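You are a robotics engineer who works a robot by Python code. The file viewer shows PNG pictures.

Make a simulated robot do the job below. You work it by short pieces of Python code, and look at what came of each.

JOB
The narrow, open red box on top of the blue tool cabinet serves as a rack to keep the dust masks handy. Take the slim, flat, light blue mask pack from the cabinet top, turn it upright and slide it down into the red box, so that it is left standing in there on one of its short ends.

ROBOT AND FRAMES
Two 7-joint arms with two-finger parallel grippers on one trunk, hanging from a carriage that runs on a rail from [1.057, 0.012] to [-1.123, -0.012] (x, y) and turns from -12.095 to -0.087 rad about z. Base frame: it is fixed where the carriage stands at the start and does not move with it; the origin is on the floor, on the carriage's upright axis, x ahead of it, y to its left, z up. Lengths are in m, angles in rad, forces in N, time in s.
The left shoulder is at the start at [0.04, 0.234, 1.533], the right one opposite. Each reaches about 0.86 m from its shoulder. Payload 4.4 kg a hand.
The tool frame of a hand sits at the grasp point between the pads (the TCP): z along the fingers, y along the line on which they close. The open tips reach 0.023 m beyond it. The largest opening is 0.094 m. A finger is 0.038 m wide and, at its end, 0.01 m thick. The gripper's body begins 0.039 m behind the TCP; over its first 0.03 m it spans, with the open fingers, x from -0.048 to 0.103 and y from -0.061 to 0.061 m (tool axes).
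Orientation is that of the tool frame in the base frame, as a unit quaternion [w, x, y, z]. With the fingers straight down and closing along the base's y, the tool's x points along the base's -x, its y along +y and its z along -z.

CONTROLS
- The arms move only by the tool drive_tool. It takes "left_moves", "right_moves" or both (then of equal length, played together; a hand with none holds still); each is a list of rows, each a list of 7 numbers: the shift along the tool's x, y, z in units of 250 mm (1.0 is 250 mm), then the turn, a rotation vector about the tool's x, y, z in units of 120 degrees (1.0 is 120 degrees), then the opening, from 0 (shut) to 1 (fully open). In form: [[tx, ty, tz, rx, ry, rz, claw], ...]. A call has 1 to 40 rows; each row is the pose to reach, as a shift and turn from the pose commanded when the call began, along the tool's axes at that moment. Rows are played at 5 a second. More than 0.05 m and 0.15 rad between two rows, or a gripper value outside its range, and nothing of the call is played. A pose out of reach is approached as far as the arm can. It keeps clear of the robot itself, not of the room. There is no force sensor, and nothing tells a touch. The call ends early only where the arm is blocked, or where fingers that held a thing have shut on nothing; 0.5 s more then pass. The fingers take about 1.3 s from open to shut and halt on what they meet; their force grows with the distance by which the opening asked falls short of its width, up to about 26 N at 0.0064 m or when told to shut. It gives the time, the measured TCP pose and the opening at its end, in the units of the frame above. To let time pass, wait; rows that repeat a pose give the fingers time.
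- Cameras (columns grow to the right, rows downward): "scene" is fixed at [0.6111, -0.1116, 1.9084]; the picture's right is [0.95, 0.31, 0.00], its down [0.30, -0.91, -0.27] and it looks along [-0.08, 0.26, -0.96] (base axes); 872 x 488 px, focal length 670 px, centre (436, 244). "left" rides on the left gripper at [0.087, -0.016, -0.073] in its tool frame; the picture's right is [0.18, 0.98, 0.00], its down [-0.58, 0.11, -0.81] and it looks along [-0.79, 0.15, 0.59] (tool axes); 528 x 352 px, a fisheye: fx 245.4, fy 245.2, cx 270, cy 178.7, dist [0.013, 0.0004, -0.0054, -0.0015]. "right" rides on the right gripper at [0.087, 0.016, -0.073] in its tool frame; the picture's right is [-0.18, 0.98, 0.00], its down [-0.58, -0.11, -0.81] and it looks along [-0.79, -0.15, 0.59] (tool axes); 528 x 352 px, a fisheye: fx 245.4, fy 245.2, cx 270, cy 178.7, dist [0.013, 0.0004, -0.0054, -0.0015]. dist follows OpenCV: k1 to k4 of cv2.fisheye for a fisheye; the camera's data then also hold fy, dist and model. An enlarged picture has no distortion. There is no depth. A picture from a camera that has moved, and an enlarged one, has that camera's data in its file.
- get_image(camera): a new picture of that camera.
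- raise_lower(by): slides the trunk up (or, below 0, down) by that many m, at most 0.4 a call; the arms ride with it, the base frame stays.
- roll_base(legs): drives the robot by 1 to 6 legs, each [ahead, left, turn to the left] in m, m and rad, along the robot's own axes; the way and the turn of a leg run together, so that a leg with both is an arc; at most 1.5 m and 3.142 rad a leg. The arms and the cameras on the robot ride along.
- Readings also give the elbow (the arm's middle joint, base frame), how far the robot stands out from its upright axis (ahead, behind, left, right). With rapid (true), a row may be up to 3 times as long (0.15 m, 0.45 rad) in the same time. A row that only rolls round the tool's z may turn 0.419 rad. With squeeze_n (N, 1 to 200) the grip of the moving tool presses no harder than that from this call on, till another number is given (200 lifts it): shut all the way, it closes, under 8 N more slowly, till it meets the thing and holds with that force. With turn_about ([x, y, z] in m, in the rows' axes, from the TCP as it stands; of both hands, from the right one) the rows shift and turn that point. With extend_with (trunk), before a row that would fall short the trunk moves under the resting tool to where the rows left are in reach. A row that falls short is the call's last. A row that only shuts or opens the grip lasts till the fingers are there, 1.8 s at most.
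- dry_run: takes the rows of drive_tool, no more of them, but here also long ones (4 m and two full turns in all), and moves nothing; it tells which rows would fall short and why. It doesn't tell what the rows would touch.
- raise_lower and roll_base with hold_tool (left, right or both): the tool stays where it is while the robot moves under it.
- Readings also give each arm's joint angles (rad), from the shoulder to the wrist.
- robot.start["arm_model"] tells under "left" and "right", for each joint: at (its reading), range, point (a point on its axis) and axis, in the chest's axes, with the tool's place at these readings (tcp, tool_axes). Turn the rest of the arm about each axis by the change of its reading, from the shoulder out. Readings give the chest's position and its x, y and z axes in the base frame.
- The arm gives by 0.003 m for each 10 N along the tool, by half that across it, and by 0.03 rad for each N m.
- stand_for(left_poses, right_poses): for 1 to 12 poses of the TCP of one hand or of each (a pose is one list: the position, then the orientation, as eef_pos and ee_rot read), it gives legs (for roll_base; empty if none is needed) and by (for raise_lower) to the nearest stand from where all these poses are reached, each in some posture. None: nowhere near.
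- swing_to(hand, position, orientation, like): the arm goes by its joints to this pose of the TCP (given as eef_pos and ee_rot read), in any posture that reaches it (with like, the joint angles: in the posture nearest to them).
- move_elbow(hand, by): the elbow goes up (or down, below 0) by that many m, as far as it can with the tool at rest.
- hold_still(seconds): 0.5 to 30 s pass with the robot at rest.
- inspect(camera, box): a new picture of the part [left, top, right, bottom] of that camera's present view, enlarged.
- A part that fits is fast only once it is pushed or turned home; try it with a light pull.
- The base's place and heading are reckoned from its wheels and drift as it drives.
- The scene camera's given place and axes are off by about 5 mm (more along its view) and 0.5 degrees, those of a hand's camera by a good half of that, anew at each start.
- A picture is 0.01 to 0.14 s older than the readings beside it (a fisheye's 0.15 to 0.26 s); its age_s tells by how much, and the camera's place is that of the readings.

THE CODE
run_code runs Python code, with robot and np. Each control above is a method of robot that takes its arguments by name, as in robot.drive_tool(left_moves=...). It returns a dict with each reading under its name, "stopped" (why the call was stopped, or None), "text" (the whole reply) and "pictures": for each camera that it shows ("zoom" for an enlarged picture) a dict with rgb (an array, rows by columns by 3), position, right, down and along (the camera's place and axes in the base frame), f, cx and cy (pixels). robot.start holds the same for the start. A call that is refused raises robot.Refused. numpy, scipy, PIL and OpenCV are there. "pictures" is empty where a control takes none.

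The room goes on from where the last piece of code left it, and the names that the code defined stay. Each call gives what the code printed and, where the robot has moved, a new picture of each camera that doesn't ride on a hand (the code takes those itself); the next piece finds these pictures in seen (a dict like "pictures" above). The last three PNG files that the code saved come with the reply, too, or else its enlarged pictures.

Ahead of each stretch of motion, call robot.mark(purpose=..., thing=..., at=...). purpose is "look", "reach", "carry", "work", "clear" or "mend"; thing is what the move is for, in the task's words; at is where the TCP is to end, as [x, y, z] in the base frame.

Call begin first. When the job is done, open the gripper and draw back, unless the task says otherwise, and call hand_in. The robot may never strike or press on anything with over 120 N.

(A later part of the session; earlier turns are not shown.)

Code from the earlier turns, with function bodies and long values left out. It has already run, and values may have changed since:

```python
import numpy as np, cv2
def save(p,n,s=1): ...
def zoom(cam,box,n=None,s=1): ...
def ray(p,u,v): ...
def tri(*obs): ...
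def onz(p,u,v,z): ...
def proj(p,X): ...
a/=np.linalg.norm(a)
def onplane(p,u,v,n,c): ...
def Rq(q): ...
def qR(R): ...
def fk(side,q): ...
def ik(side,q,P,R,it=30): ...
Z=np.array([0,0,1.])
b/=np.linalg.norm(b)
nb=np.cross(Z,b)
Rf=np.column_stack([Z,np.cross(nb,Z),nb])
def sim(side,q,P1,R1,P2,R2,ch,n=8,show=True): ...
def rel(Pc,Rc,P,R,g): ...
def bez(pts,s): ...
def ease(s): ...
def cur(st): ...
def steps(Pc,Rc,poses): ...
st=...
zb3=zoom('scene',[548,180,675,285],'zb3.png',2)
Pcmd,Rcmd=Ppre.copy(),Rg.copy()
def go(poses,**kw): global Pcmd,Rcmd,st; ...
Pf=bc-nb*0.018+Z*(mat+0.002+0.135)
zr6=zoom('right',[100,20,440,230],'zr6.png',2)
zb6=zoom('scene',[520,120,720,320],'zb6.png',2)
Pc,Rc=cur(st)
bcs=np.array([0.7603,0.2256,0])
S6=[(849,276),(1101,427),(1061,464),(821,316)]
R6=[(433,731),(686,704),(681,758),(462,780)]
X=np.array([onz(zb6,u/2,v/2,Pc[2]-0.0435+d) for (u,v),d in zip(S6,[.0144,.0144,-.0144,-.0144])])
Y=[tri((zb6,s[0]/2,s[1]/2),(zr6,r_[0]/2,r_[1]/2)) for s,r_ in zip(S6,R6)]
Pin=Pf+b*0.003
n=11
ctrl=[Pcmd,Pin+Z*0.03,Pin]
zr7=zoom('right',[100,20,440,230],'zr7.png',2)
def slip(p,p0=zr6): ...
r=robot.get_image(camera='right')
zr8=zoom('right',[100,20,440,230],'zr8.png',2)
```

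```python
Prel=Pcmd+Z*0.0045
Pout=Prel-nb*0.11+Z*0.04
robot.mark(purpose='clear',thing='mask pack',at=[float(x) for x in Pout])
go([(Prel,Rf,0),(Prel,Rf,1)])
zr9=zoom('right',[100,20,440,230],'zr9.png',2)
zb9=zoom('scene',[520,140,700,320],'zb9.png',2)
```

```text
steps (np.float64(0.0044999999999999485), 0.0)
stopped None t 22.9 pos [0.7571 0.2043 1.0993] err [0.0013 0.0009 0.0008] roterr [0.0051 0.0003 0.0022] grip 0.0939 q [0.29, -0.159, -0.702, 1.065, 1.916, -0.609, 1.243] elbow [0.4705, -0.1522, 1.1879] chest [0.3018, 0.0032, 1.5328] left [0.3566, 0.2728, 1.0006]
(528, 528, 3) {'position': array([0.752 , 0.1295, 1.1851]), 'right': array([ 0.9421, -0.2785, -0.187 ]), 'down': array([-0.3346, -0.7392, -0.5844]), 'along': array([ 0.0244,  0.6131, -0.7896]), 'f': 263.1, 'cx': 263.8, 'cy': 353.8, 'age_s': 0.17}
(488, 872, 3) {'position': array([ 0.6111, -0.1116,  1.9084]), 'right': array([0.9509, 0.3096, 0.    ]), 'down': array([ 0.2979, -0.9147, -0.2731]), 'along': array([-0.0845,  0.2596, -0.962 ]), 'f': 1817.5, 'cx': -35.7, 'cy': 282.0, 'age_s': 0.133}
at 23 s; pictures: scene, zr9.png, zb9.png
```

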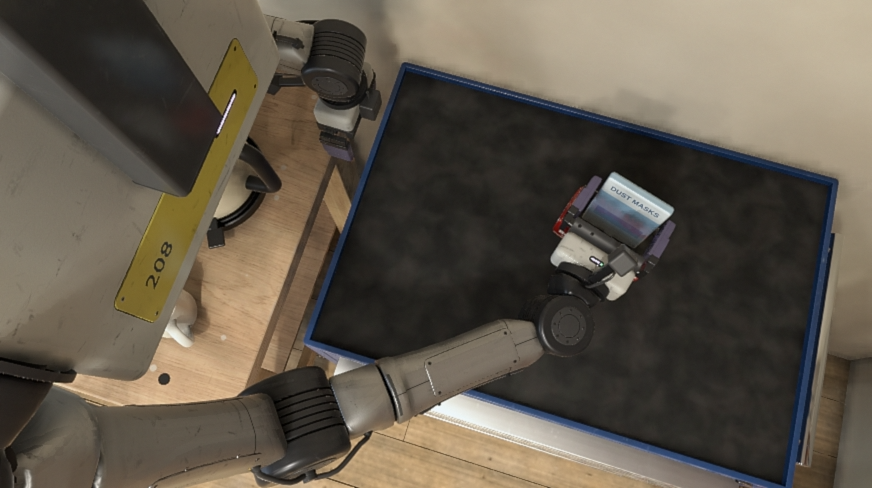

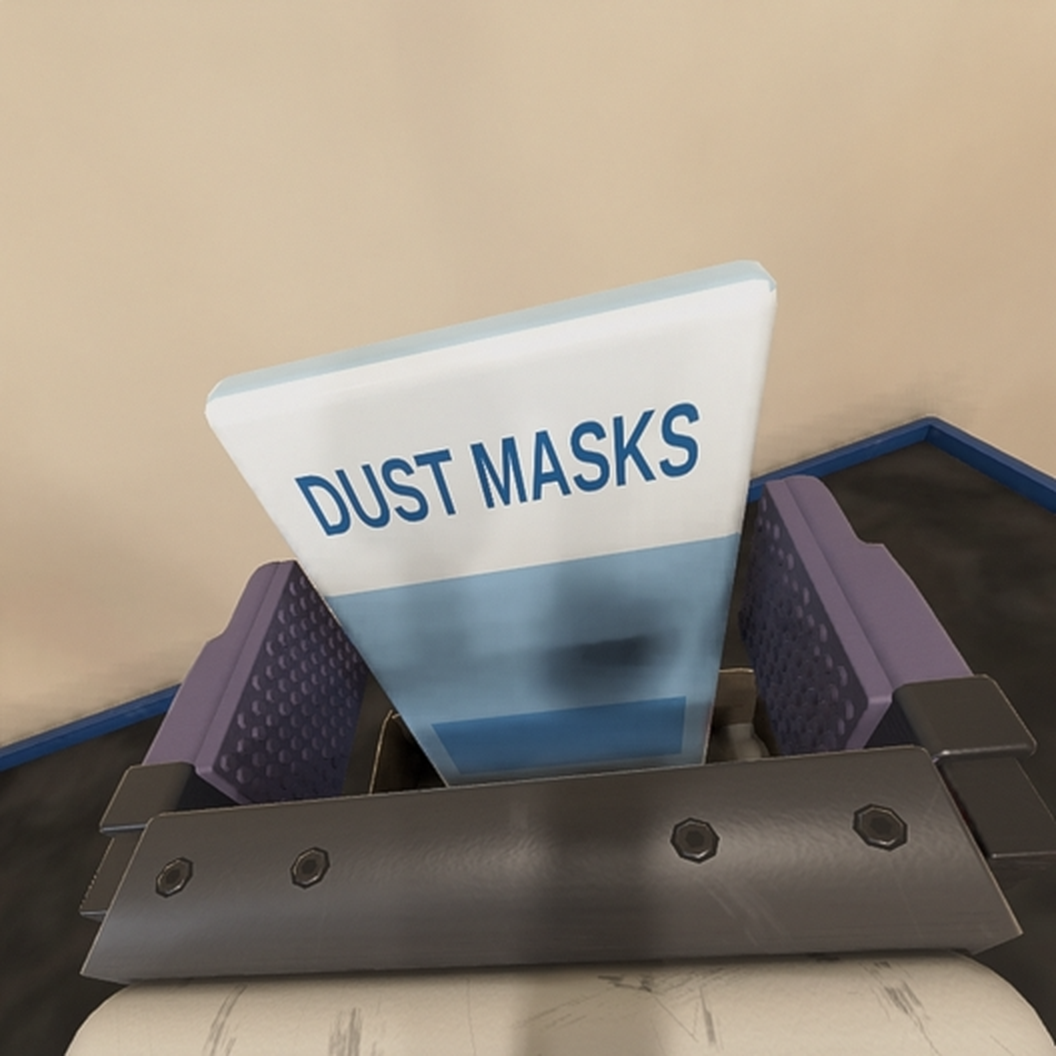

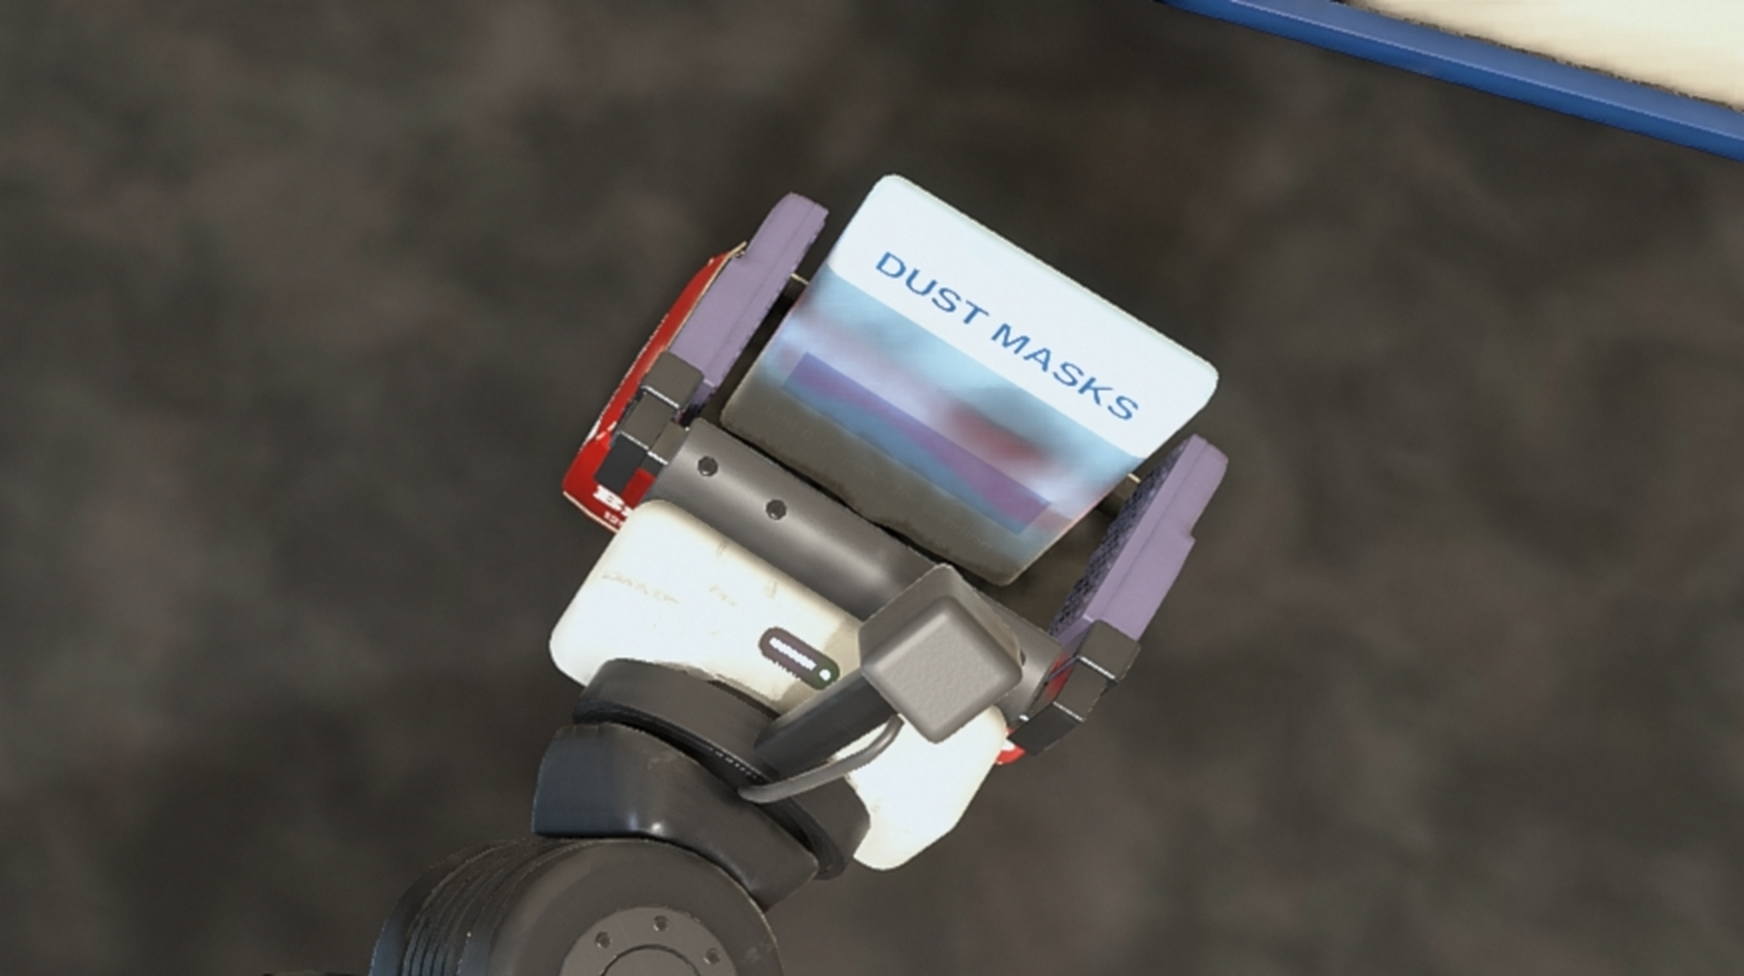

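```python
n=7;ctrl=[Pcmd,Pcmd-nb*0.05,Pout]
go([(bez(ctrl,ease(k/n)),Rf,1) for k in range(1,n+1)])
zr10=zoom('right',[150,60,390,230],'zr10.png',2)
zb10=zoom('scene',[520,140,700,320],'zb10.png',2)
```

```text
steps (np.float64(0.02491087736100679), 0.0)
stopped None t 24.8 pos [0.7263 0.0963 1.1376] err [ 0.0018 -0.0016 -0.0009] roterr [ 0.0011  0.0008 -0.0018] grip 0.0939 q [0.197, 0.171, -0.775, 1.538, 1.847, -0.529, 1.555] elbow [0.4331, -0.2745, 1.172] chest [0.3017, 0.0031, 1.533] left [0.3568, 0.2742, 1.0006]
(528, 528, 3) {'position': array([0.7206, 0.0224, 1.2261]), 'right': array([ 0.9411, -0.2816, -0.1871]), 'down': array([-0.3372, -0.7405, -0.5814]), 'along': array([ 0.0252,  0.6101, -0.7919]), 'f': 455.3, 'cx': 263.8, 'cy': 342.0, 'age_s': 0.162}
(488, 872, 3) {'position': array([ 0.6111, -0.1116,  1.9084]), 'right': array([0.9509, 0.3096, 0.    ]), 'down': array([ 0.2979, -0.9147, -0.2731]), 'along': array([-0.0845,  0.2596, -0.962 ]), 'f': 1817.5, 'cx': -35.7, 'cy': 282.0, 'age_s': 0.126}
at 25 s; pictures: scene, zr10.png, zb10.png
```

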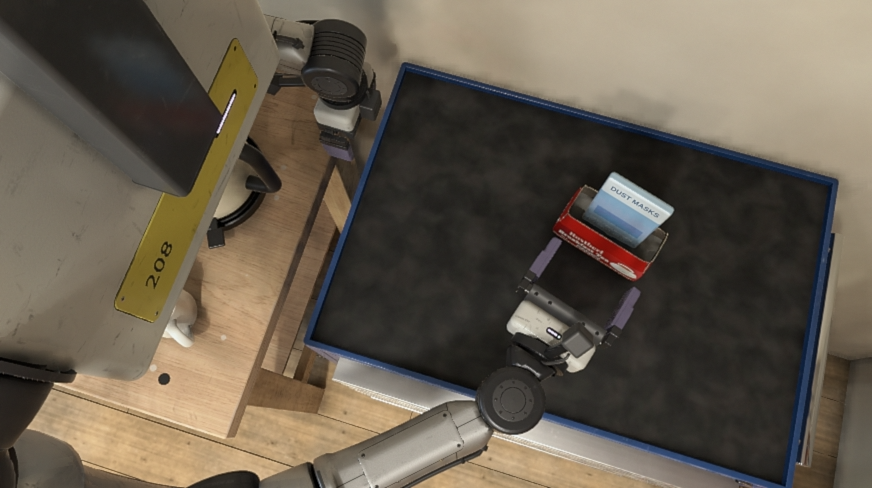

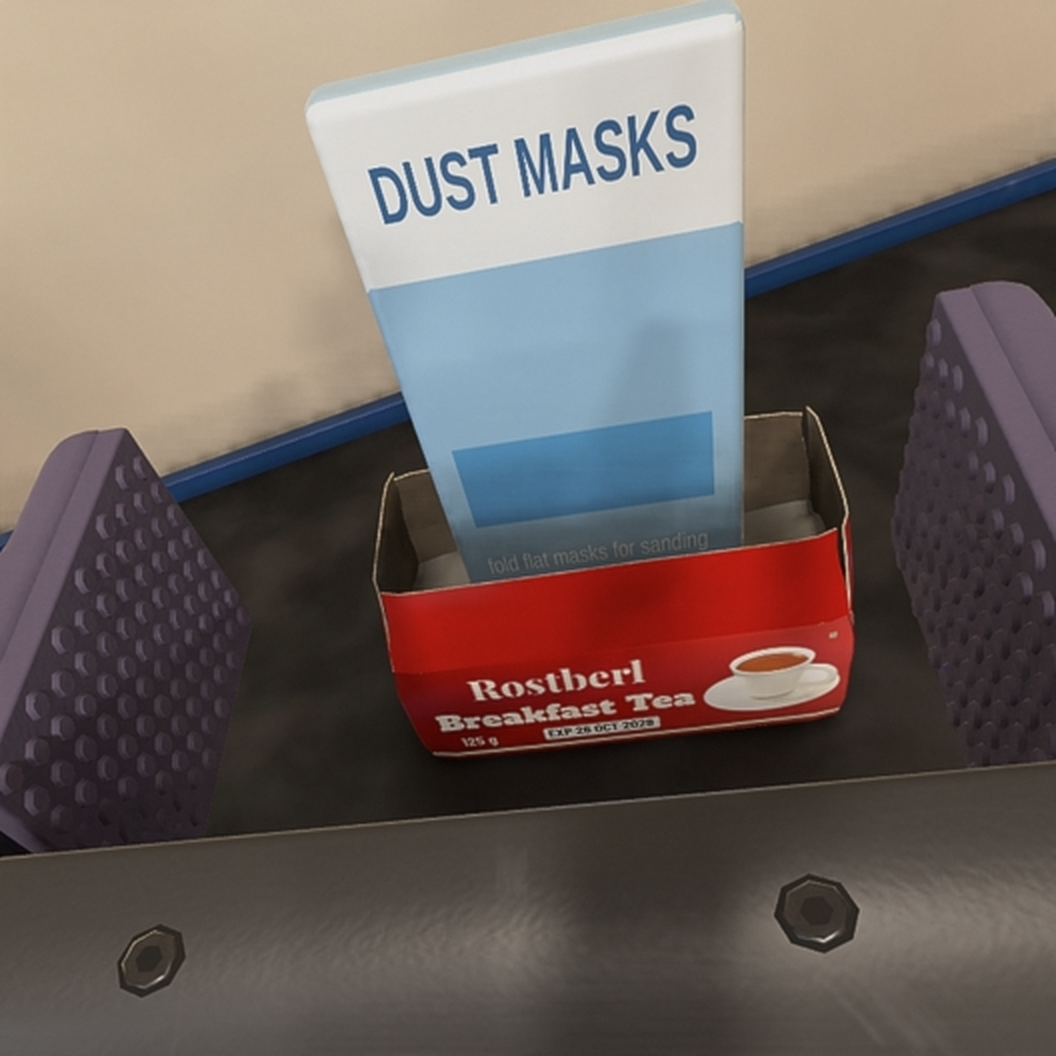

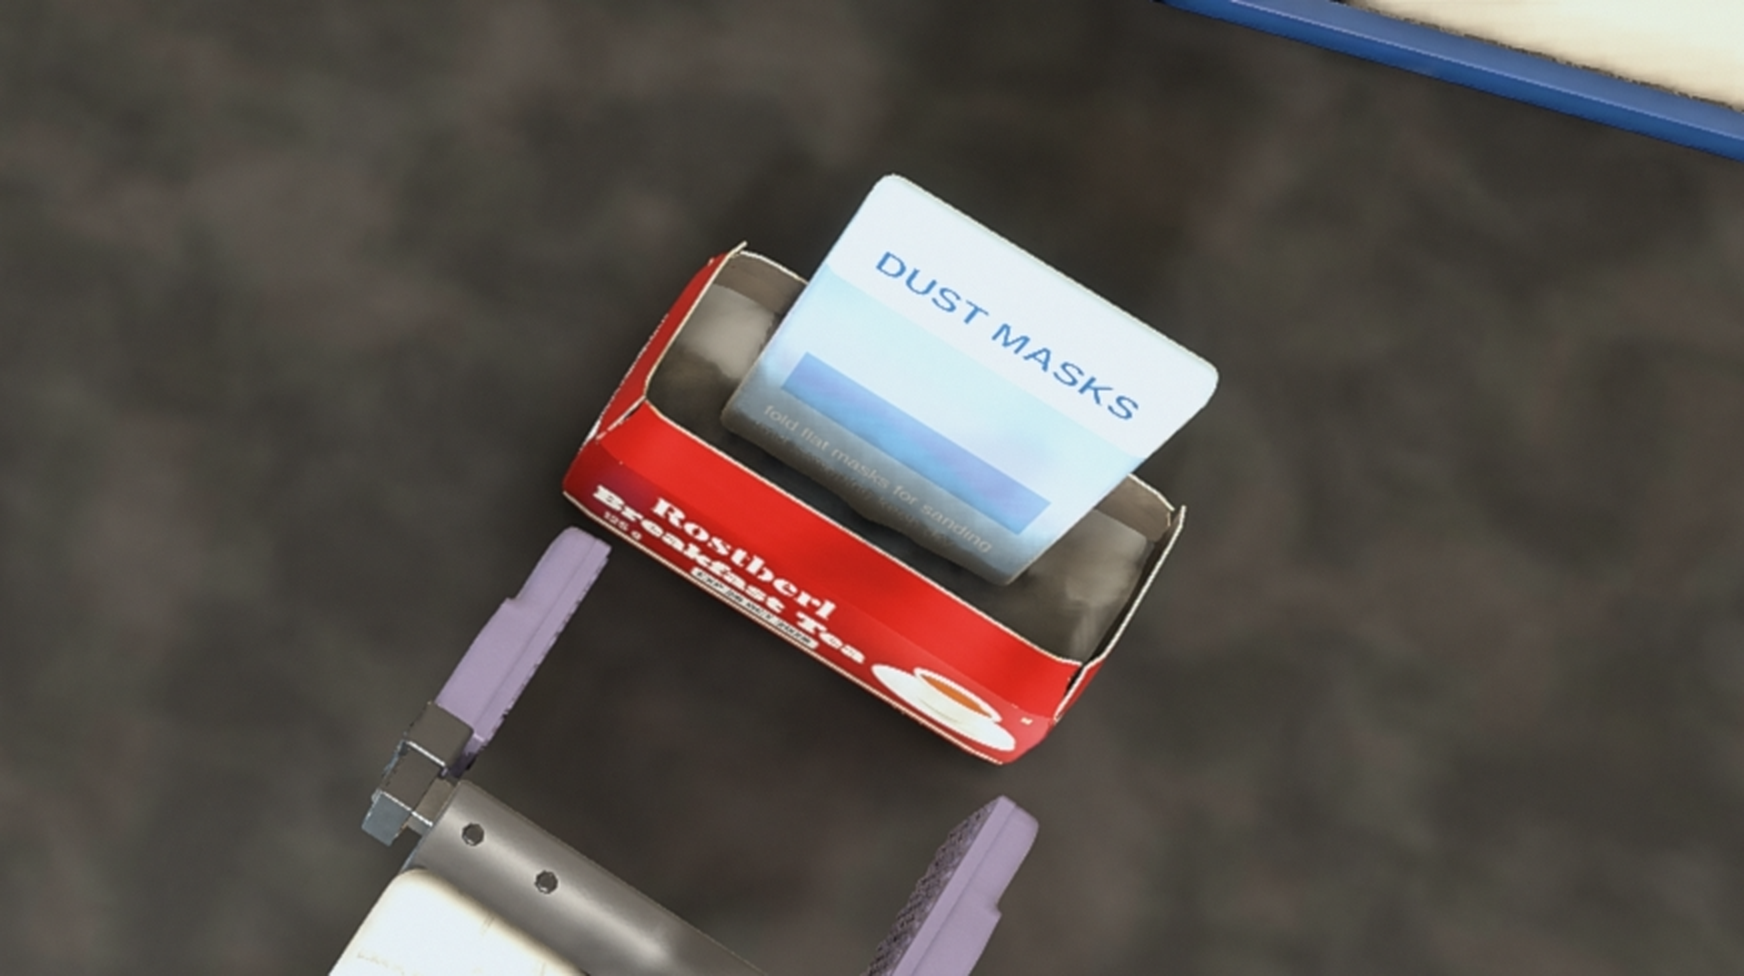

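Request:
hand_in()

```text
Handed in.
```

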